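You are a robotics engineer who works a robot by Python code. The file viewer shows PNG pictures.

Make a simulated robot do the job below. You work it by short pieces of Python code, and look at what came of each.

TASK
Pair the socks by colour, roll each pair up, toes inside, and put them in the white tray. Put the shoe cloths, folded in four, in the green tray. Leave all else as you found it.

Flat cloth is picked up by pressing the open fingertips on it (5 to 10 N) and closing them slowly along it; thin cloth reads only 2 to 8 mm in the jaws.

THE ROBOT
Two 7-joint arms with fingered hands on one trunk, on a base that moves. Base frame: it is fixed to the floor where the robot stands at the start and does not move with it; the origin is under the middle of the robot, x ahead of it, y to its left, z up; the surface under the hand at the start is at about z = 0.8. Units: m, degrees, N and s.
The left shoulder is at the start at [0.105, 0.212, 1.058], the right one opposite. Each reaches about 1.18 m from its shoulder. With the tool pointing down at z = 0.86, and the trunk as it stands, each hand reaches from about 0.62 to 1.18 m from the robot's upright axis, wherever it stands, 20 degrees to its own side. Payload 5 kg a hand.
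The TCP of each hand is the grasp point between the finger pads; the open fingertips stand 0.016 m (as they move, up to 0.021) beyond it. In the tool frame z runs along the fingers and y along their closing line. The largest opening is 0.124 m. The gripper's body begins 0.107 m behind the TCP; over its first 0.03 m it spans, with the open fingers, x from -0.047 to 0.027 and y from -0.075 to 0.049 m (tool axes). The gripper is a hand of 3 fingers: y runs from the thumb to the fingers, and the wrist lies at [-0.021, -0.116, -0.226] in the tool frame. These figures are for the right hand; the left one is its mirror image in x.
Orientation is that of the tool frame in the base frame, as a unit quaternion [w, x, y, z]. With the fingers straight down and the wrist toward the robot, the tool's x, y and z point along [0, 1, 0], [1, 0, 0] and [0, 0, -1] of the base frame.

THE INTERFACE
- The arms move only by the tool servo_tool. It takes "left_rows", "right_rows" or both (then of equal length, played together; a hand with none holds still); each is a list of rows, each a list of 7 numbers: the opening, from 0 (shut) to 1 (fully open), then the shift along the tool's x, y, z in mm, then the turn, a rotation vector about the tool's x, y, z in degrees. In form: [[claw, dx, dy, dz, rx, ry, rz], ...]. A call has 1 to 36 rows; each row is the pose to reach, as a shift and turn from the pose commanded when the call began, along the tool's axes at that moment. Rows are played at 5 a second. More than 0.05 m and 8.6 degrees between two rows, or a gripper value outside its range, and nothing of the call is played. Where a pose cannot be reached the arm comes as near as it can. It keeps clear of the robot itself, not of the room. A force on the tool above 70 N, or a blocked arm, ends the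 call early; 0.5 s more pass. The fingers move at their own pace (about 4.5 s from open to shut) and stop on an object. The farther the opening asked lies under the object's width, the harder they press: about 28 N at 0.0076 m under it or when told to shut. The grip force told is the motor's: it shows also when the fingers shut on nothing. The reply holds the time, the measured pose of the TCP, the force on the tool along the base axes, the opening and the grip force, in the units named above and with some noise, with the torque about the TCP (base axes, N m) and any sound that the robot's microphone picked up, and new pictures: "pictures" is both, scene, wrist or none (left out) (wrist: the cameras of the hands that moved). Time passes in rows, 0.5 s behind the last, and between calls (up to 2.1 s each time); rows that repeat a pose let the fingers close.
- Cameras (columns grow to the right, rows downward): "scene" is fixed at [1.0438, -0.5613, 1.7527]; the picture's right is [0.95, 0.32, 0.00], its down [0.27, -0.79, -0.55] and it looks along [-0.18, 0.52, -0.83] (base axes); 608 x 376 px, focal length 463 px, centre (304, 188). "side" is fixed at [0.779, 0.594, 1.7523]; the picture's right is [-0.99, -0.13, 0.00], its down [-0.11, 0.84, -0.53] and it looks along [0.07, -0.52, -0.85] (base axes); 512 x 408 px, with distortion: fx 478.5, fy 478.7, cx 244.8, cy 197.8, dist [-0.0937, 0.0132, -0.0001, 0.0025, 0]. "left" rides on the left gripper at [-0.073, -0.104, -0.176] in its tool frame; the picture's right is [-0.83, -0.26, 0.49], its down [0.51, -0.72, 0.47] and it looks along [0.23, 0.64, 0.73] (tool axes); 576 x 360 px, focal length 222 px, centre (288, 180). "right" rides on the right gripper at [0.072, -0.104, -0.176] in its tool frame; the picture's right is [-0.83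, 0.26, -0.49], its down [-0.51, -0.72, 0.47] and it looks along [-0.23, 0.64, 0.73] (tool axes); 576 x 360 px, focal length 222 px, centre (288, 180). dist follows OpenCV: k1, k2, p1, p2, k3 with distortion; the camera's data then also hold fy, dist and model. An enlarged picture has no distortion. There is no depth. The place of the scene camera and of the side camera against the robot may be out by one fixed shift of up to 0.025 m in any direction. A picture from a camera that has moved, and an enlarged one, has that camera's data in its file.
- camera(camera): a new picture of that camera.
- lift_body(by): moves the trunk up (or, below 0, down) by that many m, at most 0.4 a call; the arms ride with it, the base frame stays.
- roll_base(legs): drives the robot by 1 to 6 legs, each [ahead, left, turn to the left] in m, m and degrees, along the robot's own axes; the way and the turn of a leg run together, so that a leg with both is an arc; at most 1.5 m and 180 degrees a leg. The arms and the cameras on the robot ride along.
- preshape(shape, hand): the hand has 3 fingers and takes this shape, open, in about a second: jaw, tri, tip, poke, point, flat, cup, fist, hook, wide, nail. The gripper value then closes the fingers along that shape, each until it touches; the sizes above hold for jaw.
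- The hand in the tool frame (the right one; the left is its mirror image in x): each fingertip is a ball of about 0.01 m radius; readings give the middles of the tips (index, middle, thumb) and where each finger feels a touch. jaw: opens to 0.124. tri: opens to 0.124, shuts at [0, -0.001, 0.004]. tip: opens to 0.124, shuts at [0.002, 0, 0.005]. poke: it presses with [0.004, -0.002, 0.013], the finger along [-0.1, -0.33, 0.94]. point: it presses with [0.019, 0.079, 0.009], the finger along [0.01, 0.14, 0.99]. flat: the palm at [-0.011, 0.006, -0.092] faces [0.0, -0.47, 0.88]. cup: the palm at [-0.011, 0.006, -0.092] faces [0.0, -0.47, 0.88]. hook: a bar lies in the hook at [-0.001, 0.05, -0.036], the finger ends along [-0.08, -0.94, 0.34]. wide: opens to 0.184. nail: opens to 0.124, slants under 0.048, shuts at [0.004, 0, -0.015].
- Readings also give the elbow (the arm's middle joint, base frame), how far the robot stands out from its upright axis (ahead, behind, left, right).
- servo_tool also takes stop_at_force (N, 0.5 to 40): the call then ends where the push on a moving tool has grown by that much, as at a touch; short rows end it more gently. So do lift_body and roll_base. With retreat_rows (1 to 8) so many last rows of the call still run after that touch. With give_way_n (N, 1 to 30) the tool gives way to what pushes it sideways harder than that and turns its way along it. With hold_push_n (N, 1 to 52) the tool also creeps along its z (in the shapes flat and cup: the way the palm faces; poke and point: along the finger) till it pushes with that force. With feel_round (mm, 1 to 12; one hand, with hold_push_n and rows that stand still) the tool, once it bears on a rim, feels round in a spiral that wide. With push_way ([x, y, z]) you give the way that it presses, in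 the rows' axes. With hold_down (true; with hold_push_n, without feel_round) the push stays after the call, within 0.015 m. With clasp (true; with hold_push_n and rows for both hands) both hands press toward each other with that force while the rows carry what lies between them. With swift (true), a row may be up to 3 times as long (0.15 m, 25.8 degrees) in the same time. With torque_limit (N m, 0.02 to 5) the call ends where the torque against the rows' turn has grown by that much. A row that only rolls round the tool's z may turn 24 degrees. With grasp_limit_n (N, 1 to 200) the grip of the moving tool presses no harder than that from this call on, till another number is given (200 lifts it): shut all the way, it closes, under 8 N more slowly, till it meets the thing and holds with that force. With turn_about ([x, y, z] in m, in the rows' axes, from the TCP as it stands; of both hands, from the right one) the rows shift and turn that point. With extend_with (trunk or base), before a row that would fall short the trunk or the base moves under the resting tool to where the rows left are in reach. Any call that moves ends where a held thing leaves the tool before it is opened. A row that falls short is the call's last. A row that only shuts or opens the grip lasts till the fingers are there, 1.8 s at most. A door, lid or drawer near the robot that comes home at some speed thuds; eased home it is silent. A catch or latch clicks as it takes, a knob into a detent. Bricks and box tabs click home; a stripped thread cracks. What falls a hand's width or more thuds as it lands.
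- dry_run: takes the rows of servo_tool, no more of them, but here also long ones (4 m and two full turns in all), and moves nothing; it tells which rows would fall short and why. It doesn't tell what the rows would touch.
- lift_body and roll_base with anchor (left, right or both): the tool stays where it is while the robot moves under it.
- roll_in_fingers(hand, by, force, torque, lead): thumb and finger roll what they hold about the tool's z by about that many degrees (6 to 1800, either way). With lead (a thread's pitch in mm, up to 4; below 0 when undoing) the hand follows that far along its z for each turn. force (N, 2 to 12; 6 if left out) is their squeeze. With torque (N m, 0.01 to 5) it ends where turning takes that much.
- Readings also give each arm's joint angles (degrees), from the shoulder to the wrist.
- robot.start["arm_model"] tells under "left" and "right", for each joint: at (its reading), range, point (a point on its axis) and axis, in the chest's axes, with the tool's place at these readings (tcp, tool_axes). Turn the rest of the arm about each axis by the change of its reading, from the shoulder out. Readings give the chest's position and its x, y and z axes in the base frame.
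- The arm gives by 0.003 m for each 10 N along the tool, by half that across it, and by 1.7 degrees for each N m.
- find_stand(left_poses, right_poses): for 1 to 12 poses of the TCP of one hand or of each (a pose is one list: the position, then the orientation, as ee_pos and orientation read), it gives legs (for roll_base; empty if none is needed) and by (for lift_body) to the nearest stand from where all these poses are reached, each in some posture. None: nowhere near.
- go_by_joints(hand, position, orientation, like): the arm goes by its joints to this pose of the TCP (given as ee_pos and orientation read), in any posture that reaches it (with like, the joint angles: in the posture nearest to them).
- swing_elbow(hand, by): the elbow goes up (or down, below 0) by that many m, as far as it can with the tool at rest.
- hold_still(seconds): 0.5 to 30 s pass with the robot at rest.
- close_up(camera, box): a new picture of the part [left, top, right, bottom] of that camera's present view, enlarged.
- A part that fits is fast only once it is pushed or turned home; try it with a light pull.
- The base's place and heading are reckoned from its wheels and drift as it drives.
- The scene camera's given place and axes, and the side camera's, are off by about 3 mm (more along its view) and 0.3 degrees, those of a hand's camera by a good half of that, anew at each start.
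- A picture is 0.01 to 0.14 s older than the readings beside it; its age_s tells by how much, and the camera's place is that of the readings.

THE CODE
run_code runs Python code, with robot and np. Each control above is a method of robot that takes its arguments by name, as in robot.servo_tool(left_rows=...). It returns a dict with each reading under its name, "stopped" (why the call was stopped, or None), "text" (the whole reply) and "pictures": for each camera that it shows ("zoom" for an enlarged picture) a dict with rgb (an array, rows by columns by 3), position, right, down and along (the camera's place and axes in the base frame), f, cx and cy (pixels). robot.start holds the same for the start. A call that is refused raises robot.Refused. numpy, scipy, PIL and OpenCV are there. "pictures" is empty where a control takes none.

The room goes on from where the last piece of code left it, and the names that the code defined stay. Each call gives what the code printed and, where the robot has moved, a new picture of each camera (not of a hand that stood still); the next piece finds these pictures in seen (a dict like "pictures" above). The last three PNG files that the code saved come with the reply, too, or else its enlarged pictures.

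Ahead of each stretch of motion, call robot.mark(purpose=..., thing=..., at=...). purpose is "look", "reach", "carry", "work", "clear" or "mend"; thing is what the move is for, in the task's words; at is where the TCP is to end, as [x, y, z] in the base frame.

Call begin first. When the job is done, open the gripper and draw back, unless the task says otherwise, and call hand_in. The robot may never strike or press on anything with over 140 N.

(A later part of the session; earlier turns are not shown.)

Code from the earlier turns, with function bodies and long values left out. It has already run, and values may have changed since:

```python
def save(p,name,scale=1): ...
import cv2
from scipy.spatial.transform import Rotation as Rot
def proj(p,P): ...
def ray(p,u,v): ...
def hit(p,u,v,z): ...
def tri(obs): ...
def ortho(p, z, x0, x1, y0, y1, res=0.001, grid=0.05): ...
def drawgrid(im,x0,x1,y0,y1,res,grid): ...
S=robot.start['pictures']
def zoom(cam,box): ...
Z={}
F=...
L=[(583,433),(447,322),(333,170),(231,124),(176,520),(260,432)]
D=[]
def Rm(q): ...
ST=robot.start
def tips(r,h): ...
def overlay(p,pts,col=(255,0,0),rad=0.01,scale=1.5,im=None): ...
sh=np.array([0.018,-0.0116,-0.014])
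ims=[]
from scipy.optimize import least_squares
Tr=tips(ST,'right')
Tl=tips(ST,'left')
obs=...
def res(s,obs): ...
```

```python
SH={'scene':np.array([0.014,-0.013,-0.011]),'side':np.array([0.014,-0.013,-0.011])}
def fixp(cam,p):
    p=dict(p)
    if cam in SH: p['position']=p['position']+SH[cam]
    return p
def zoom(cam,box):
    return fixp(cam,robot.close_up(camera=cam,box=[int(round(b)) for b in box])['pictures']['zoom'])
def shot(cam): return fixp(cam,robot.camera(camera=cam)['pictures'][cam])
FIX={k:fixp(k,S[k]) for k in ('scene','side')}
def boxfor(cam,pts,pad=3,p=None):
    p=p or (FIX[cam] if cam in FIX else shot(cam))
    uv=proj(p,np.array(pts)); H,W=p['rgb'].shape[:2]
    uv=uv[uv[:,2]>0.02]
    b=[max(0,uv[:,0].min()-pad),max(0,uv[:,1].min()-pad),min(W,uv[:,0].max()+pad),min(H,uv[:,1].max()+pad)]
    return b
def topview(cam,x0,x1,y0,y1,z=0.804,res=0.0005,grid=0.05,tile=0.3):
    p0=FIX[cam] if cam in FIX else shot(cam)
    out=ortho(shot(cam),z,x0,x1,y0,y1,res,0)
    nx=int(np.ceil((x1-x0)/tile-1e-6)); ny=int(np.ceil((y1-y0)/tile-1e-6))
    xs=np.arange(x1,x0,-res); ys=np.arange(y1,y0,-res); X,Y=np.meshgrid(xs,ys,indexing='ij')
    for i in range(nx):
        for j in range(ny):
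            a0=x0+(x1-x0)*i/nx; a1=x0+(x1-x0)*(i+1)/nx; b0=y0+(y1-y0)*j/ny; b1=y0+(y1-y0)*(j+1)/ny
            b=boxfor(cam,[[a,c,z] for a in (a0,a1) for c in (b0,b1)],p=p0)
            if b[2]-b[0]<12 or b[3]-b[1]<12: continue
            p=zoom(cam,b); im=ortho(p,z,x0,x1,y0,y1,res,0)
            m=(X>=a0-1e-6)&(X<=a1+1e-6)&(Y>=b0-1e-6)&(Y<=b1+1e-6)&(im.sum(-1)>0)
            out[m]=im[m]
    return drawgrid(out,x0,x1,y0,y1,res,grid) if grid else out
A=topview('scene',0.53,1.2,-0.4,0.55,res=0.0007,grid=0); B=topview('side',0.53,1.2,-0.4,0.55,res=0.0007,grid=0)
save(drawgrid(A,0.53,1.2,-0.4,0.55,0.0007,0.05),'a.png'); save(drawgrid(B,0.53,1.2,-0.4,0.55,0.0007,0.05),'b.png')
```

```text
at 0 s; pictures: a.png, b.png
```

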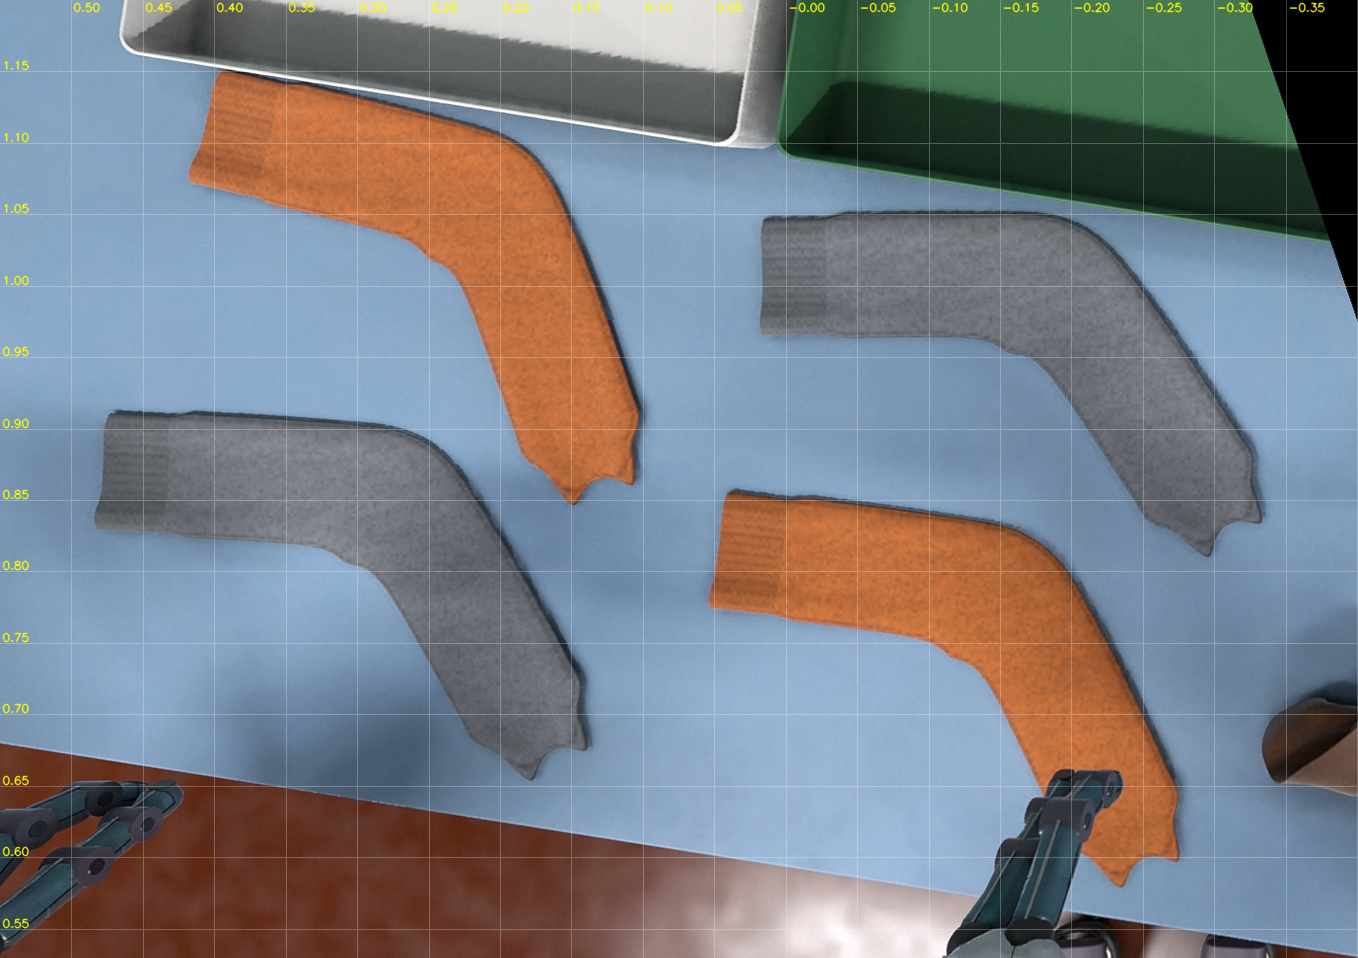

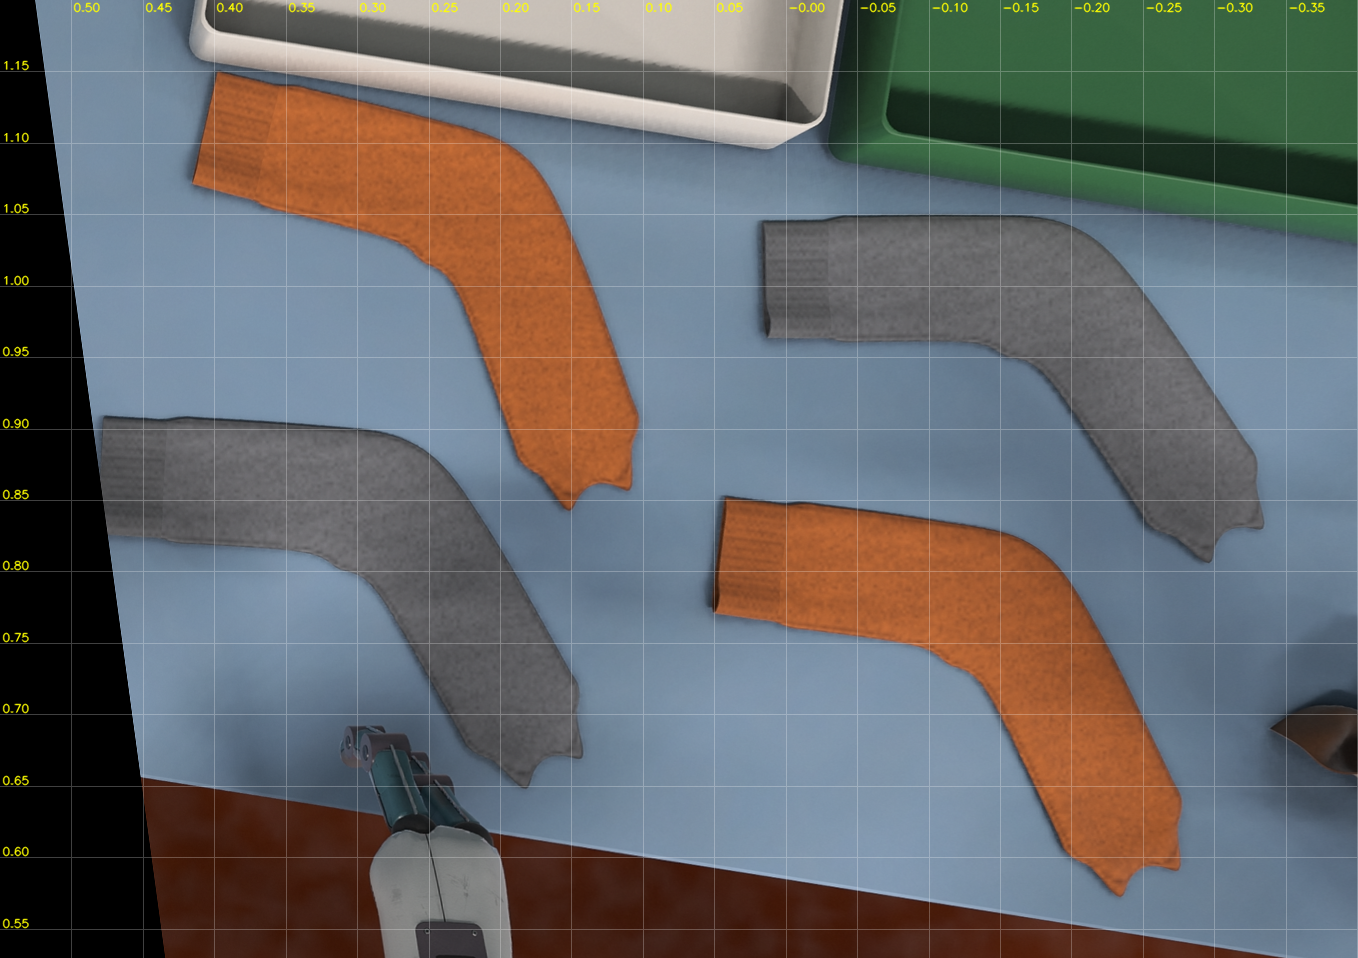

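```python
PF=[((220,71),(217,72)),((190,181),(193,184)),((574,503),(570,510)),((633,484),(631,489)),((763,218),(763,221)),((761,333),(768,337)),((1210,556),(1211,562)),((1262,522),(1263,528)),((727,493),(725,497)),((711,605),(714,611)),((1122,886),(1121,895)),((1179,860),(1180,869)),((532,779),(526,788)),((586,750),(582,757))]
def o2w(c,r,x1=1.2,y1=0.55,res=0.0007,z=0.804): return np.array([x1-r*res,y1-c*res,z])
RAW={k:S[k] for k in ('scene','side')}
OB=[]
for a,b in PF: OB.append((proj(FIX['scene'],o2w(*a))[:2],proj(FIX['side'],o2w(*b))[:2]))
def adj(p,t,w):
    p=dict(p); R=Rot.from_rotvec(w).as_matrix(); p['position']=p['position']+t
    for k in ('right','down','along'): p[k]=R@p[k]
    return p
hand_pts=[np.array(x) for x in ([0.78,0.0518,0.7977],[0.8615,0.0427,0.7942],[0.8522,0.1539,0.7936],[0.869,0.1107,0.7926])]
def resb(x):
    s=x[:3]; P={'scene':(s+x[3:6],x[6:9]),'side':(s+x[9:12],x[12:15])}; zt=x[15]
    o=list(x[3:6]/0.003)+list(x[9:12]/0.003)+list(x[6:9]/0.004)+list(x[12:15]/0.004)+[(zt-0.803)/0.003]
    c={k:adj(RAW[k],*P[k]) for k in P}
    for a,b in OB:
        o+=list((hit(c['scene'],*a,zt)-hit(c['side'],*b,zt))[:2]/0.0015)
    for k,Pt,u,v in obs:
        cam='scene' if k.startswith('scene') else 'side'
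        q=proj(adj(Z[k],*P[cam]),Pt); o+=list((q[:2]-np.array([u,v])/1.2)*q[2]/Z[k]['f']/0.004)
    return np.array(o)
f=least_squares(resb,np.r_[0.014,-0.013,-0.011,np.zeros(12),0.803]); x=f.x
print(x.round(4)); print(f.fun.round(1))
CAL={'scene':(x[:3]+x[3:6],x[6:9]),'side':(x[:3]+x[9:12],x[12:15])}
def fixp(cam,p): return adj(p,*CAL[cam]) if cam in CAL else dict(p)
FIX={k:fixp(k,S[k]) for k in ('scene','side')}
for a,b in OB: print(tri([(FIX['scene'],*a),(FIX['side'],*b)])[0].round(4))
AM=robot.start['arm_model']
def chest(r): return np.array(r['chest position']),np.array(r['chest axes']).T
def fk(h,q,ch,links=False):
    m=AM[h]; R=np.eye(3); t=np.zeros(3); pts=[];axs=[]
    for i in range(7):
        a=np.array(m['axis'][i],float); a/=np.linalg.norm(a); p=np.array(m['point'][i])
        pts.append(R@p+t); axs.append(R@a)
        Ri=Rot.from_rotvec(a*np.radians(q[i]-m['at'][i])).as_matrix()
        t=t+R@(p-Ri@p); R=R@Ri
    P=R@np.array(m['tcp'])+t; Rt=R@np.array(m['tool_axes']).T
    c,C=ch
    if links: return c+C@P,C@Rt,np.array(pts)@C.T+c,np.array(axs)@C.T
    return c+C@P,C@Rt
for h in ('left','right'):
    P,R,pts,axs=fk(h,ST[h+'_joint angles'],chest(ST),True); print(P.round(4),R.round(3),pts.round(3),sep='\n')
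```

```text
[ 1.550e-02 -1.460e-02 -1.010e-02  4.000e-04 -1.100e-03  1.200e-03
  1.500e-03  5.300e-03  0.000e+00 -4.000e-04  1.100e-03 -1.200e-03
  5.000e-04  2.400e-03  2.000e-03  8.045e-01]
[ 0.1 -0.4  0.4 -0.1  0.4 -0.4  0.4  1.3  0.   0.1  0.6  0.5  0.5 -0.5
 -1.2  0.2  2.1  0.9 -1.2 -0.1 -0.5 -0.4 -0.8 -0.2  2.9 -0.3 -0.5 -0.2
 -0.7 -0.6 -0.7 -0.   2.   0.1 -0.3  0.2  0.4  0.9 -1.   0.  -0.4 -0.
  1.2  0.6  0.5 -0.1 -0.7  0.  -0.6 -0.1 -0.7  0.   0.  -0.2 -0.1  0.5
  0.1]
[1.1481 0.3989 0.8033]
[1.0698 0.4162 0.8068]
[0.8432 0.151  0.8029]
[0.8574 0.1087 0.8039]
[1.0447 0.0169 0.8037]
[0.9636 0.0157 0.8078]
[ 0.807 -0.297  0.804]
[ 0.8309 -0.3336  0.8037]
[0.8515 0.0428 0.8038]
[0.7726 0.0522 0.8068]
[ 0.5741 -0.2348  0.8042]
[ 0.5927 -0.2752  0.8049]
[0.6484 0.1814 0.8031]
[0.6699 0.1425 0.804 ]
[0.6164 0.3221 0.9298]
[[-0.01   1.     0.005]
 [ 1.     0.01   0.001]
 [ 0.     0.005 -1.   ]]
[[0.105 0.128 1.059]
 [0.105 0.212 1.059]
 [0.148 0.338 1.006]
 [0.279 0.629 0.899]
 [0.37  0.551 0.982]
 [0.499 0.342 1.155]
 [0.533 0.343 1.111]]
[ 0.6404 -0.2712  0.9608]
[[ 0.003  1.    -0.007]
 [ 1.    -0.003 -0.005]
 [-0.005 -0.007 -1.   ]]
[[ 0.105 -0.128  1.059]
 [ 0.105 -0.212  1.059]
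 [ 0.167 -0.335  1.02 ]
 [ 0.342 -0.613  0.946]
 [ 0.422 -0.522  1.026]
 [ 0.526 -0.291  1.187]
 [ 0.559 -0.291  1.143]]
at 0 s; pictures: none, as the robot has not moved
```

```python
from scipy.spatial.transform import Slerp
from scipy.interpolate import PchipInterpolator
R0=np.array([[0,1,0],[1,0,0],[0,0,-1.]]).T
def ori(yaw,tilt=0,roll=0):
    return Rot.from_euler('z',yaw,degrees=True).as_matrix()@R0@Rot.from_euler('x',-tilt,degrees=True).as_matrix()@Rot.from_euler('y',roll,degrees=True).as_matrix()
def quat(R):
    q=Rot.from_matrix(R).as_quat(); return [float(q[3]),float(q[0]),float(q[1]),float(q[2])]
def pose7(p,R): return [float(a) for a in p]+quat(R)
def uvec(a): return np.array([np.cos(np.radians(a)),np.sin(np.radians(a)),0.])
CUR={'r':robot.start}
CMD={h:[np.array(ST[h+'_ee_pos']),Rm(ST[h+'_orientation']),1.0] for h in ('left','right')}
def torows(h,path):
    p0,Rc,_=CMD[h]; rows=[]
    for p,R,c in path:
        rows.append([float(np.clip(c,0,1))]+[float(a) for a in Rc.T@(np.array(p)-p0)*1000]+[float(a) for a in Rot.from_matrix(Rc.T@R).as_rotvec(degrees=True)])
    return rows
def dry(**k):
    r=robot.dry_run(**{h+'_rows':torows(h,v) for h,v in k.items()}); return r['text']
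# sock key points: toe tip centre, cuff centre, foot and leg directions
SK={'of':dict(toe=np.array([0.850,0.130,0]),cuff=np.array([1.109,0.4075,0]),foot=20.5,leg=77.5),
    'on':dict(toe=np.array([0.5834,-0.255,0]),cuff=np.array([0.812,0.0475,0]),foot=25.5,leg=82.5),
    'gf':dict(toe=np.array([0.819,-0.3153,0]),cuff=np.array([1.004,0.0163,0]),foot=33.5,leg=90.5),
    'gn':dict(toe=np.array([0.659,0.162,0]),cuff=np.array([0.868,0.4795,0]),foot=29.5,leg=86.5)}
for k,s in SK.items():
    d=s['cuff']-s['toe']; print(k,np.linalg.norm(d).round(4),np.degrees(np.arctan2(d[1],d[0])).round(1))
def grips(k,z=0.817,dt=0.05,dc=0.045):
    s=SK[k]
    return (s['cuff']-dc*uvec(s['leg'])+[0,0,z],ori(s['leg']-180)),(s['toe']+dt*uvec(s['foot'])+[0,0,z],ori(s['foot']))
for k in SK:
    l,r=grips(k); print(k,dry(left=[(*l,0.5)],right=[(*r,0.5)]))
for ks in (['of'],['of','on'],['gf','gn'],['of','on','gf','gn']):
    print(ks,robot.find_stand(left_poses=[pose7(*grips(k)[0]) for k in ks],right_poses=[pose7(*grips(k)[1]) for k in ks])['text'])
```

```text
of 0.3796 47.0
on 0.3792 52.9
gf 0.3797 60.8
gn 0.3801 56.6
of left hand would fall short: row 1 (row 1: the arm is stretched; short by 0.112 m and 23.0 degrees; no clear posture reaches the last pose from here; it does with the base 0.2 m ahead and 0.0 to the left and the trunk moved by -0.15; with extend_with the robot looks for a place from which the rows are in reach)
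left fingertips at the last pose, as now bent (base frame): [[1.075, 0.296, 0.813], [1.1, 0.291, 0.812], [1.115, 0.434, 0.816]]
right fingertips at the last pose, as now bent (base frame): [[0.961, 0.181, 0.813], [0.97, 0.157, 0.812], [0.83, 0.122, 0.815]]
on every row is in reach
left fingertips at the last pose, as now bent (base frame): [[0.788, -0.066, 0.813], [0.813, -0.07, 0.812], [0.816, 0.074, 0.815]]
right fingertips at the last pose, as now bent (base frame): [[0.689, -0.195, 0.813], [0.701, -0.217, 0.812], [0.564, -0.265, 0.815]]
gf left hand would fall short: row 1 (row 1: the arm is stretched; short by 0.005 m and 1.0 degrees; the last pose is in reach with the trunk moved by -0.05 m; with extend_with the robot looks for a place from which the rows are in reach)
right hand would fall short: row 1 (row 1: joint 7 at its end (1 is at the shoulder); short by 0.019 m and 2.0 degrees; another posture of the arm reaches the last pose; with extend_with the robot looks for a place from which the rows are in reach)
left fingertips at the last pose, as now bent (base frame): [[0.996, -0.1, 0.813], [1.021, -0.1, 0.812], [1.004, 0.043, 0.815]]
right fingertips at the last pose, as now bent (base frame): [[0.915, -0.241, 0.814], [0.93, -0.262, 0.813], [0.801, -0.328, 0.815]]
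gn every row is in reach
left fingertips at the last pose, as now bent (base frame): [[0.852, 0.364, 0.813], [0.877, 0.363, 0.812], [0.87, 0.506, 0.815]]
right fingertips at the last pose, as now bent (base frame): [[0.76, 0.229, 0.813], [0.773, 0.208, 0.812], [0.64, 0.151, 0.815]]
['of'] legs: [[0.3, 0.075, 0.0]]
by: -0.1
['of', 'on'] legs: [[0.3, 0.3, 0.0]]
by: 0.0
['gf', 'gn'] legs: [[0.225, 0.0, 0.0]]
by: 0.0
['of', 'on', 'gf', 'gn'] legs: [[0.225, 0.15, 0.0], [0.0, 0.0, -30.0]]
by: 0.0
at 0 s; pictures: scene, side
```

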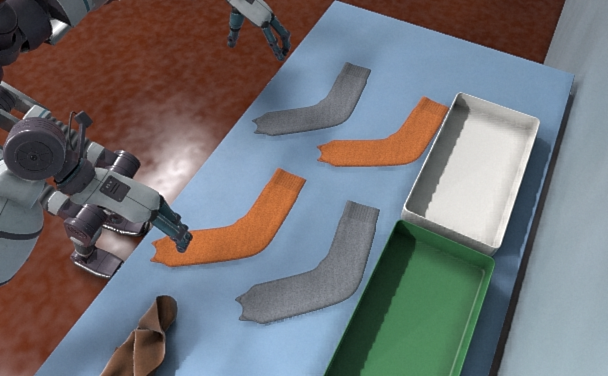

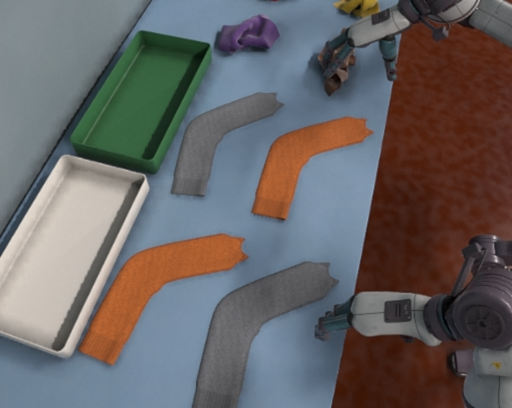

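```python
def ik(h,p,R,q0,ch,iters=60,wq=None,margin=3):
    rng=np.array(AM[h]['range']); lo=rng[:,0]+margin; hi=rng[:,1]-margin
    q=np.clip(np.array(q0,float),lo,hi)
    for it in range(iters):
        P,Rt,pts,axs=fk(h,q,ch,True)
        e=np.r_[p-P,0.2*Rot.from_matrix(R@Rt.T).as_rotvec()]
        if np.linalg.norm(e)<3e-4: break
        J=np.vstack([np.cross(axs,P-pts).T,0.2*axs.T])
        w=np.ones(7)
        for k in range(3):
            Jw=J*w; dq=w*(Jw.T@np.linalg.solve(Jw@Jw.T+4e-4*np.eye(6),e)); dq=np.degrees(dq)
            bad=((q<=lo+1e-6)&(dq<0))|((q>=hi-1e-6)&(dq>0))
            if not bad.any(): break
            w[bad]=0
        m=np.abs(dq).max()
        if m>12: dq*=12/m
        q=np.clip(q+dq,lo,hi)
    P,Rt,pts,axs=fk(h,q,ch,True)
    return q,np.linalg.norm(p-P),np.degrees(np.linalg.norm(Rot.from_matrix(R@Rt.T).as_rotvec())),pts
c0,C0=chest(ST)
qL=np.array(ST['left_joint angles']); qR=np.array(ST['right_joint angles'])
qR2=qR.copy(); qR2[4]+=180; qR2[5]*=-1; qR2[6]+=180
print(fk('right',qR2,(c0,C0)))
for b in ([0.1,0,0],[0.15,0.05,0],[0.2,0.05,0]):
    ch=(c0+b,C0); print('base',b)
    for k in ('of','on','gf','gn'):
        l,r=grips(k)
        for h,g,q0 in (('left',l,qL),('right',r,qR),('right',r,qR2)):
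            q,ep,er,pts=ik(h,*g,q0,ch); print(' ',k,h,q.round(0),round(ep,3),round(er,1),'elbow',pts[3].round(2))
```

```text
(array([ 0.64043945, -0.27112366,  0.96080541]), array([[ 0.00281651,  0.99994206, -0.00688732],
       [ 0.99999838, -0.00283618, -0.00504555],
       [-0.00506369, -0.00688756, -0.99993759]]))
base [0.1, 0, 0]
  of left [ 125.   17.  -43.    5.   77. -101. -112.] 0.029 5.6 elbow [0.67 0.33 1.07]
  of right [ 103.   13.  -61.   97. -142.   89. -134.] 0.0 0.0 elbow [ 0.64 -0.29  0.87]
  of right [103.  13. -61.  97.  38. -89.  46.] 0.0 0.0 elbow [ 0.64 -0.29  0.87]
  on left [ 93.  26. -42. 100.  85. -93. -37.] 0.0 0.0 elbow [0.58 0.4  0.83]
  on right [  70.   73.  -29.  141. -111.   74. -147.] 0.014 5.0 elbow [ 0.32 -0.66  0.94]
  on right [ 70.  73. -29. 141.  69. -74.  33.] 0.014 5.0 elbow [ 0.32 -0.66  0.94]
  gf left [106.  12. -45.  61.  80. -89. -52.] 0.0 0.0 elbow [0.65 0.29 0.91]
  gf right [ 126.   67.  -90.  109.  -98.   52. -169.] 0.0 0.1 elbow [ 0.42 -0.64  1.05]
  gf right [ 85.  57. -36. 109.  70. -75.   5.] 0.0 0.0 elbow [ 0.43 -0.6   0.89]
  gn left [  89.   49.  -25.   77.   95. -107.  -73.] 0.0 0.0 elbow [0.48 0.56 0.88]
  gn right [  99.   13.  -66.  121. -142.  100. -123.] 0.0 0.1 elbow [ 0.63 -0.29  0.85]
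  gn right [  99.   13.  -66.  121.   38. -100.   57.] 0.0 0.1 elbow [ 0.63 -0.29  0.85]
base [0.15, 0.05, 0]
  of left [ 118.   21.  -41.   24.   82. -107.  -99.] 0.0 0.0 elbow [0.71 0.41 1.01]
  of right [ 100.   20.  -59.  109. -141.   93. -132.] 0.0 0.0 elbow [ 0.67 -0.3   0.86]
  of right [100.  20. -59. 109.  39. -93.  48.] 0.0 0.0 elbow [ 0.67 -0.3   0.86]
  on left [ 92.  24. -45. 107.  83. -91. -30.] 0.0 0.0 elbow [0.63 0.43 0.82]
  on right [  59.   96.  -26.  141.  -96.   50. -156.] 0.025 9.0 elbow [ 0.27 -0.64  1.1 ]
  on right [ 59.  96. -26. 141.  84. -50.  24.] 0.025 9.0 elbow [ 0.27 -0.64  1.1 ]
  gf left [103.  12. -47.  71.  79. -87. -43.] 0.0 0.0 elbow [0.7  0.34 0.89]
  gf right [ 167.   70. -139.  115.  -91.   38. -169.] 0.002 1.6 elbow [ 0.42 -0.6   1.16]
  gf right [ 77.  66. -31. 114.  76. -71.   3.] 0.0 0.0 elbow [ 0.41 -0.59  0.92]
  gn left [  82.   52.  -23.   90.   98. -104.  -65.] 0.0 0.0 elbow [0.5  0.63 0.86]
  gn right [  97.   18.  -65.  131. -141.  104. -120.] 0.0 0.0 elbow [ 0.66 -0.28  0.84]
  gn right [  97.   18.  -65.  131.   39. -104.   60.] 0.0 0.0 elbow [ 0.66 -0.28  0.84]
base [0.2, 0.05, 0]
  of left [ 107.   30.  -38.   49.   87. -108.  -86.] 0.0 0.0 elbow [0.71 0.48 0.94]
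  of right [  98.   21.  -60.  116. -141.   97. -127.] 0.0 0.0 elbow [ 0.71 -0.3   0.85]
  of right [ 98.  21. -60. 116.  39. -97.  53.] 0.0 0.0 elbow [ 0.71 -0.3   0.85]
  on left [ 89.  26. -45. 115.  82. -91. -25.] 0.0 0.0 elbow [0.67 0.45 0.81]
  on right [  60.  105.  -33.  141.  -83.   41. -168.] 0.041 15.1 elbow [ 0.29 -0.63  1.17]
  on right [ 60. 105. -32. 141.  98. -41.  12.] 0.041 15.1 elbow [ 0.29 -0.63  1.17]
  gf left [100.  16. -47.  82.  79. -88. -37.] 0.0 0.0 elbow [0.73 0.37 0.86]
  gf right [ 147.   80. -113.  122.  -96.   48. -169.] 0.001 0.8 elbow [ 0.42 -0.63  1.08]
  gf right [ 72.  73. -28. 121.  78. -66.   6.] 0.0 0.0 elbow [ 0.42 -0.61  0.95]
  gn left [  76.   56.  -18.   99.  101. -102.  -62.] 0.0 0.0 elbow [0.5  0.65 0.86]
  gn right [  97.   17.  -68.  136. -141.  108. -115.] 0.0 0.0 elbow [ 0.72 -0.27  0.84]
  gn right [  97.   17.  -68.  136.   39. -108.   65.] 0.0 0.0 elbow [ 0.72 -0.27  0.84]
at 0 s; pictures: none, as the robot has not moved
```

```python
LOG=[]
def upd(r,sync=('left','right')):
    CUR['r']=r; LOG.append(r)
    for h in sync:
        CMD[h][0]=np.array(r[h+'_ee_pos']); CMD[h][1]=Rm(r[h+'_orientation'])
    return r
def brief(r,hs=('left','right')):
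    print('t',r['time_s'],'stopped:',r['stopped'])
    for h in hs:
        print(' ',h,r[h+'_ee_pos'],'w',r[h+'_width'],'gf',r[h+'_gripper_force'],'F',r[h+'_contact_force'],'q',r[h+'_joint angles'],'elb',r[h+'_elbow'])
    extra=[l for l in r['text'].split('\n') if not any(l.startswith(s) for s in ('time_s','left_ee','right_ee','left_ori','right_ori','left_contact_force:','right_contact_force:','left_ft','right_ft','left_width','right_width','left_gripper','right_gripper','left_shape','right_shape','left_fingertips','right_fingertips','left_joint','right_joint','left_elbow','right_elbow','trunk travel','robot x','stands out','chest '))]
    if extra: print('  ',' | '.join(extra))
robot.mark(purpose='reach',thing='grey sock',at=[0.86,-0.29,0.9])
r=upd(robot.lift_body(by=0.14)); print(r['text'])
```

```text
time_s: 2.3
left_ee_pos: [0.6162, 0.3218, 1.0687]
left_orientation: [0.001, 0.704, 0.71, 0.001]
left_contact_force: [0.2, -0.3, 0.5]
left_ft_torque: [0.06, 0.07, 0.02]
left_width: 0.1237
left_gripper_force: 0.1
left_shape: jaw
left_fingertips: [[-0.0092, 0.0714, 0.0047], [0.016, 0.0715, 0.0045], [0.0, -0.0721, 0.0021]]
left_joint angles: [73.2, 60.1, -17.2, 130.8, 60.3, -101.8, 44.1]
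left_elbow: [0.2738, 0.6209, 1.0339]
right_ee_pos: [0.6409, -0.2709, 1.1003]
right_orientation: [-0.001, 0.708, 0.706, -0.005]
right_contact_force: [0.3, 0.0, 0.0]
right_ft_torque: [0.01, 0.04, 0.01]
right_width: 0.1237
right_gripper_force: 0.0
right_shape: jaw
right_fingertips: [[0.009, 0.0706, 0.0039], [-0.0159, 0.0715, 0.0051], [0.0004, -0.0721, 0.0022]]
right_joint angles: [95.2, 60.7, -40.1, 127.5, -115.6, 99.3, -127.8]
right_elbow: [0.3218, -0.6178, 1.108]
trunk travel left (down, up): [-0.387, 0.177]
robot x, y, heading: [-0.0014, -0.0014, 0.0]
stands out: [0.74, 0.28, 0.72, 0.71]
chest position: [0.0637, -0.0, 1.2024]
chest axes: [[0.8613, 0.0, -0.5081], [0.0, 1.0, 0.0], [0.5081, 0.0, 0.8613]]
at 2 s; pictures: scene, right, left, side
```

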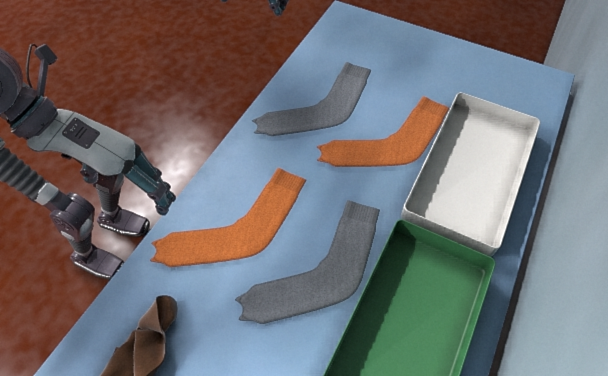

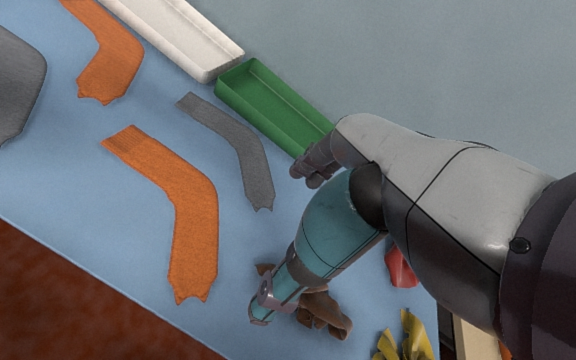

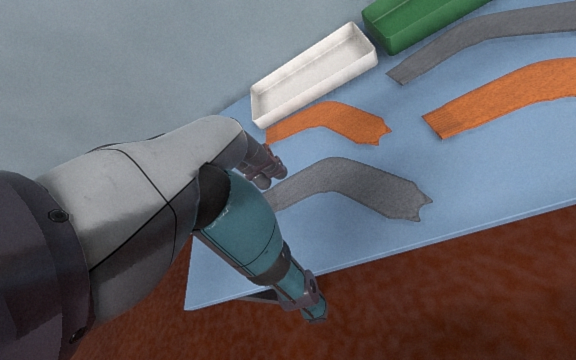

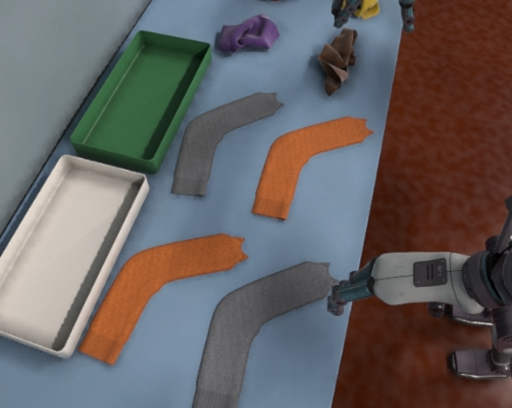

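```python
z=zoom('right',[240,220,500,360]); save(z,'a.png',1.6); Z['rcl']=z
z=zoom('side',[290,10,390,100]); save(z,'b.png',1.5)
c1,C1=chest(CUR['r'])
qL=np.array(CUR['r']['left_joint angles']); qR=np.array(CUR['r']['right_joint angles']); qR2=qR+[0,0,0,0,180,0,180]; qR2[5]*=-1
for b in ([0.16,0.1,0],[0.2,0.15,0],[0.2,0.2,0]):
    ch=(c1+b,C1); print('base',b)
    for k in ('of','on','gf','gn'):
        l,r=grips(k)
        for h,g,q0 in (('left',l,qL),('right',r,qR2)):
            q,ep,er,pts=ik(h,*g,q0,ch); print(' ',k,h,q.round(0),round(ep,3),round(er,1),'elbow',pts[3].round(2))
l,r=grips('on'); print(robot.dry_run(left_rows=torows('left',[(*l,0.5)])).keys())
```

```text
base [0.16, 0.1, 0]
  of left [ 108.   13.  -44.    9.   81.  -95. -109.] 0.003 1.1 elbow [0.71 0.39 1.12]
  of right [ 85.  27. -65. 107.  34. -79.  47.] 0.0 0.0 elbow [ 0.61 -0.3   0.95]
  on left [ 79.  21. -53.  99.  75. -82. -37.] 0.0 0.0 elbow [0.6  0.46 0.9 ]
  on right [ 55.  96. -54. 141.  45. -36.  41.] 0.0 0.0 elbow [ 0.25 -0.59  1.22]
  gf left [ 91.   7. -52.  61.  76. -77. -50.] 0.0 0.0 elbow [0.67 0.34 0.98]
  gf right [ 69.  71. -46. 106.  77. -52.  -6.] 0.0 0.0 elbow [ 0.37 -0.55  1.06]
  gn left [ 69.  48. -29.  88.  92. -93. -70.] 0.0 0.0 elbow [0.47 0.66 0.95]
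  gn right [ 80.  29. -71. 130.  28. -88.  55.] 0.0 0.0 elbow [ 0.58 -0.31  0.92]
base [0.2, 0.15, 0]
  of left [ 96.  22. -43.  42.  84. -96. -90.] 0.0 0.0 elbow [0.7  0.51 1.03]
  of right [ 82.  34. -63. 115.  35. -80.  48.] 0.0 0.0 elbow [ 0.61 -0.31  0.95]
  on left [ 79.  18. -56. 103.  71. -80. -30.] 0.0 0.0 elbow [0.64 0.48 0.9 ]
  on right [ 60. 106. -65. 141.  45. -24.  39.] 0.0 0.0 elbow [ 0.24 -0.53  1.29]
  gf left [ 90.   6. -54.  67.  74. -76. -44.] 0.0 0.0 elbow [0.7  0.38 0.97]
  gf right [ 64.  79. -45. 108.  84. -46. -11.] 0.0 0.0 elbow [ 0.37 -0.53  1.11]
  gn left [ 65.  49. -29.  98.  92. -90. -63.] 0.0 0.0 elbow [0.49 0.71 0.94]
  gn right [ 76.  36. -70. 137.  28. -89.  55.] 0.0 0.0 elbow [ 0.58 -0.31  0.92]
base [0.2, 0.2, 0]
  of left [ 96.  19. -44.  44.  84. -94. -86.] 0.0 0.0 elbow [0.71 0.55 1.02]
  of right [ 80.  40. -60. 117.  37. -77.  45.] 0.0 0.0 elbow [ 0.59 -0.29  0.95]
  on left [ 80.  13. -59.  99.  70. -79. -28.] 0.0 0.0 elbow [0.65 0.49 0.9 ]
  on right [ 58. 110. -65. 136.  56. -17.  27.] 0.0 0.1 elbow [ 0.23 -0.47  1.32]
  gf left [ 91.   1. -56.  62.  73. -74. -43.] 0.0 0.0 elbow [0.71 0.39 0.98]
  gf right [ 63.  81. -45. 103.  92. -45. -20.] 0.0 0.0 elbow [ 0.35 -0.48  1.12]
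  gn left [ 67.  46. -32. 100.  90. -88. -58.] 0.0 0.0 elbow [0.51 0.74 0.93]
  gn right [ 73.  43. -66. 140.  30. -85.  52.] 0.0 0.0 elbow [ 0.55 -0.31  0.93]
dict_keys(['stopped', 'text', 'every row is in reach', 'left fingertips at the last pose, as now bent (base frame)', 'pictures'])
at 2 s; pictures: scene, side, a.png, b.png
```

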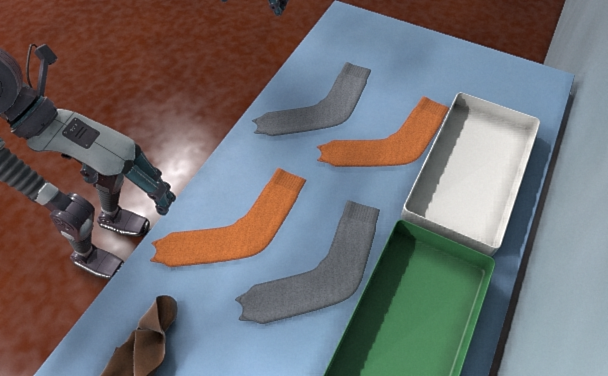

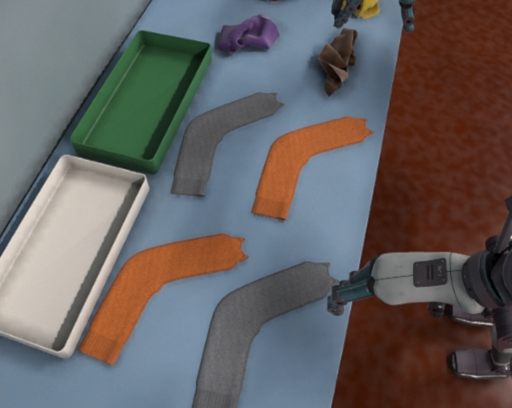

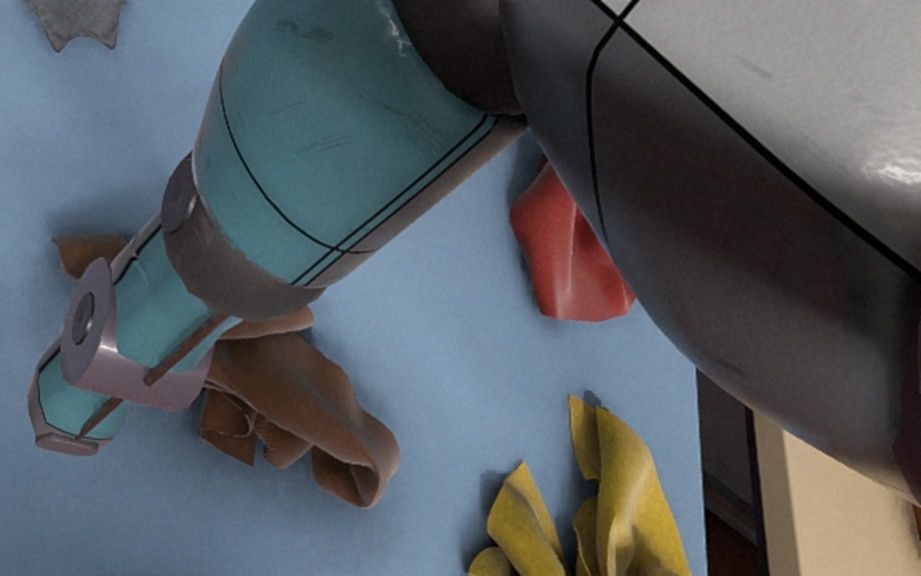

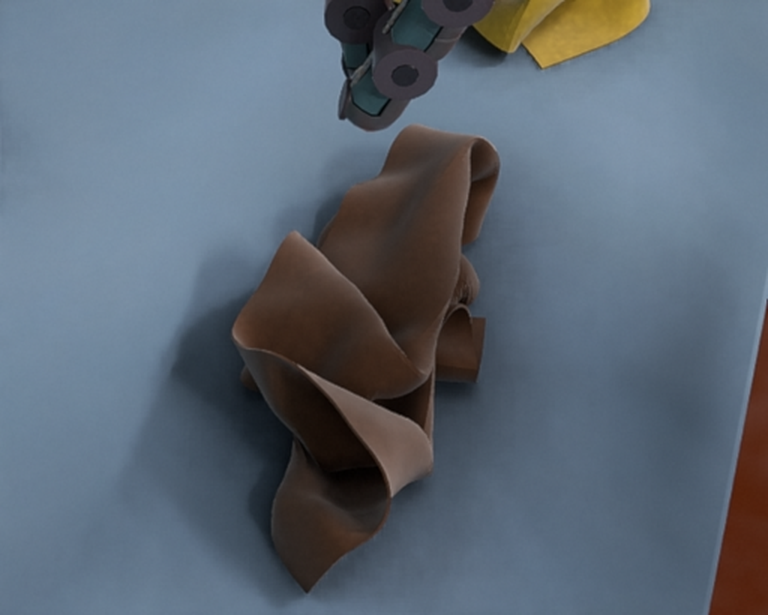

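```python
robot.mark(purpose='reach',thing='grey sock',at=[0.82,-0.14,1.1])
r=upd(robot.roll_base(legs=[[0.18,0.13,0]])); print(r['text'])
def blend(a,b):
    ga=cv2.cvtColor(a,cv2.COLOR_RGB2LAB)[...,2].astype(float); gb=cv2.cvtColor(b,cv2.COLOR_RGB2LAB)[...,2].astype(float)
    return cv2.addWeighted(a,0.5,b,0.5,0)
REF=ortho(FIX['scene'],0.804,0.53,1.2,-0.4,0.55,0.001,0)
for h,n in (('left','a.png'),('right','b.png')):
    im=ortho(shot(h),0.804,0.53,1.2,-0.4,0.55,0.001,0)
    e=cv2.Canny(cv2.GaussianBlur(REF,(0,0),1),40,90); im[e>0]=(255,255,0)
    save(drawgrid(im,0.53,1.2,-0.4,0.55,0.001,0.1),n)
```

```text
time_s: 4.5
left_ee_pos: [0.7947, 0.4481, 1.0686]
left_orientation: [0.001, 0.704, 0.71, 0.001]
left_contact_force: [0.5, -0.3, 0.3]
left_ft_torque: [0.05, 0.1, 0.02]
left_width: 0.1237
left_gripper_force: 0.1
left_shape: jaw
left_fingertips: [[-0.0092, 0.0714, 0.0047], [0.016, 0.0715, 0.0045], [0.0, -0.0721, 0.0021]]
left_joint angles: [73.3, 60.1, -17.2, 130.7, 60.3, -101.8, 44.0]
left_elbow: [0.452, 0.746, 1.034]
right_ee_pos: [0.8195, -0.1449, 1.1004]
right_orientation: [-0.001, 0.708, 0.706, -0.005]
right_contact_force: [0.4, 0.0, 0.1]
right_ft_torque: [-0.01, 0.08, 0.01]
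right_width: 0.1237
right_gripper_force: 0.1
right_shape: jaw
right_fingertips: [[0.009, 0.0706, 0.0039], [-0.0159, 0.0715, 0.0051], [0.0004, -0.0721, 0.0022]]
right_joint angles: [95.3, 60.7, -40.1, 127.4, -115.6, 99.3, -127.9]
right_elbow: [0.4998, -0.4919, 1.109]
trunk travel left (down, up): [-0.387, 0.177]
robot x, y, heading: [0.1789, 0.1258, -0.1]
stands out: [0.74, 0.27, 0.72, 0.71]
chest position: [0.2419, 0.1261, 1.2025]
chest axes: [[0.861, 0.0, -0.5086], [-0.0003, 1.0, -0.0006], [0.5086, 0.0007, 0.861]]
at 4 s; pictures: scene, right, left, side, a.png, b.png
```

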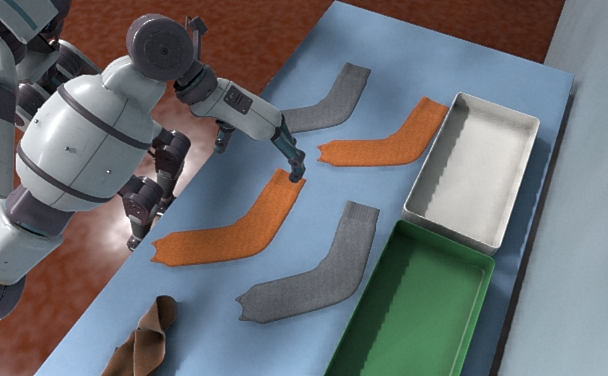

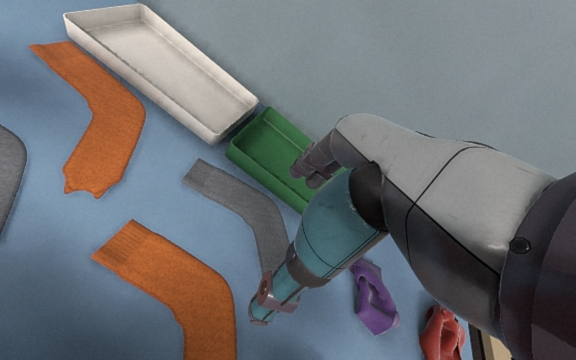

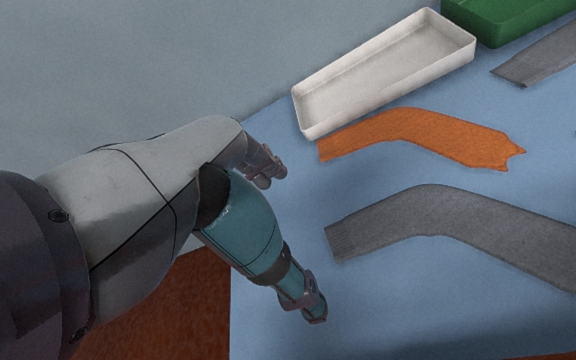

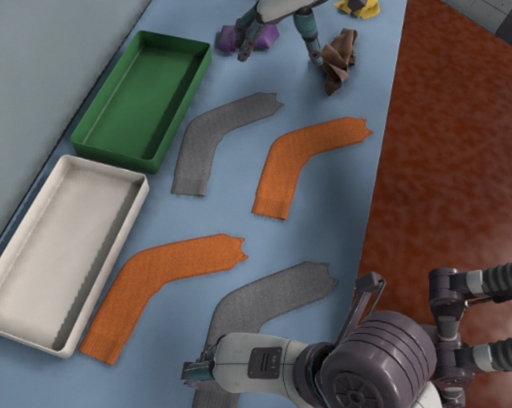

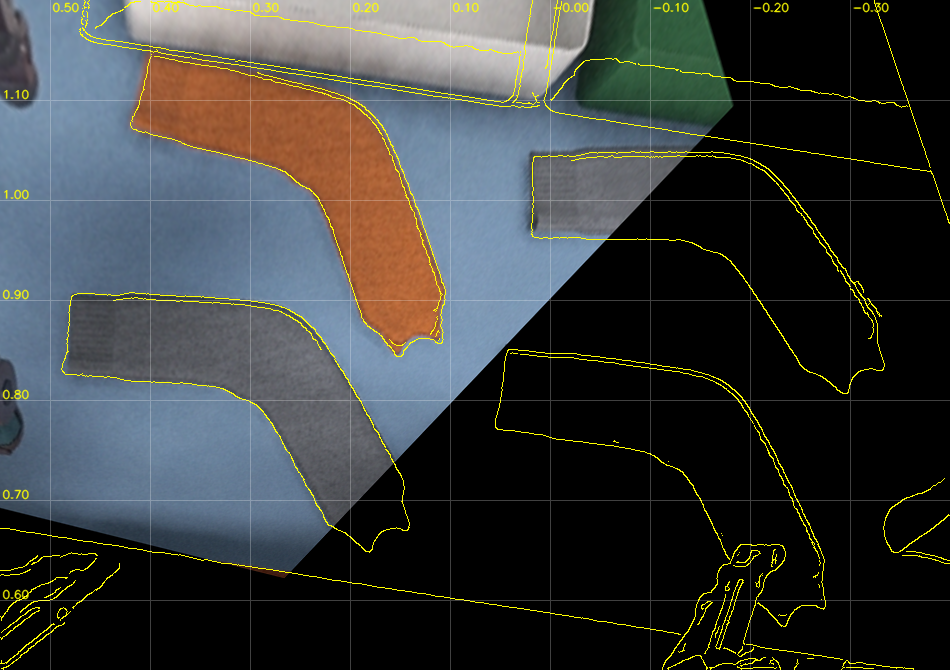

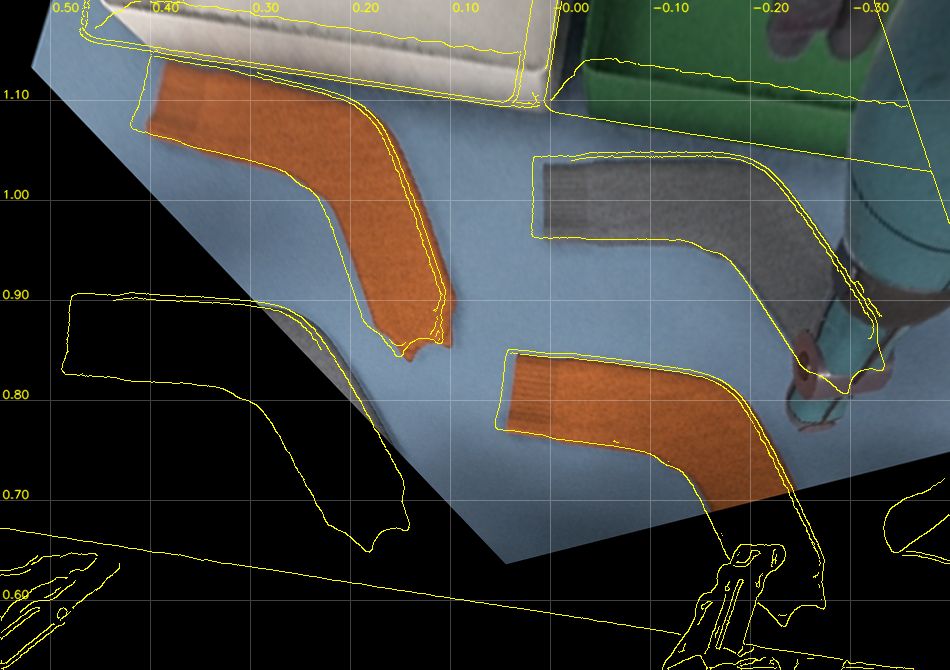

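```python
Z['pur_r']=zoom('right',[330,250,480,360]); save(Z['pur_r'],'a.png',1.4)
l,g=grips('gf')
pt=g[0]+[0,0,0.11]
q,ep,er,pts=ik('right',pt,g[1],qR2,chest(CUR['r'])); print(q.round(0),ep,er)
robot.mark(purpose='reach',thing='grey sock',at=[float(a) for a in g[0]])
try:
    r=upd(robot.go_by_joints(hand='right',position=[float(a) for a in pt],orientation=quat(g[1]),like=[float(a) for a in q])); brief(r)
except robot.Refused as e: print('refused',e)
```

```text
[ 73.  76. -40. 109.  85. -59.  -6.] 5.440613158279763e-05 0.02085010277197522
t 11.3 stopped: None
  left [0.794, 0.4474, 1.0698] w 0.1237 gf 0.1 F [0.5, -0.3, 0.2] q [73.4, 60.1, -17.2, 130.7, 60.3, -101.8, 44.0] elb [0.452, 0.7471, 1.034]
  right [0.8607, -0.2877, 0.9268] w 0.1237 gf 0.1 F [0.1, -0.1, -0.1] q [72.1, 76.0, -39.2, 109.5, 85.1, -59.4, -6.5] elb [0.3709, -0.5448, 1.1079]
at 11 s; pictures: scene, right, side, a.png
```

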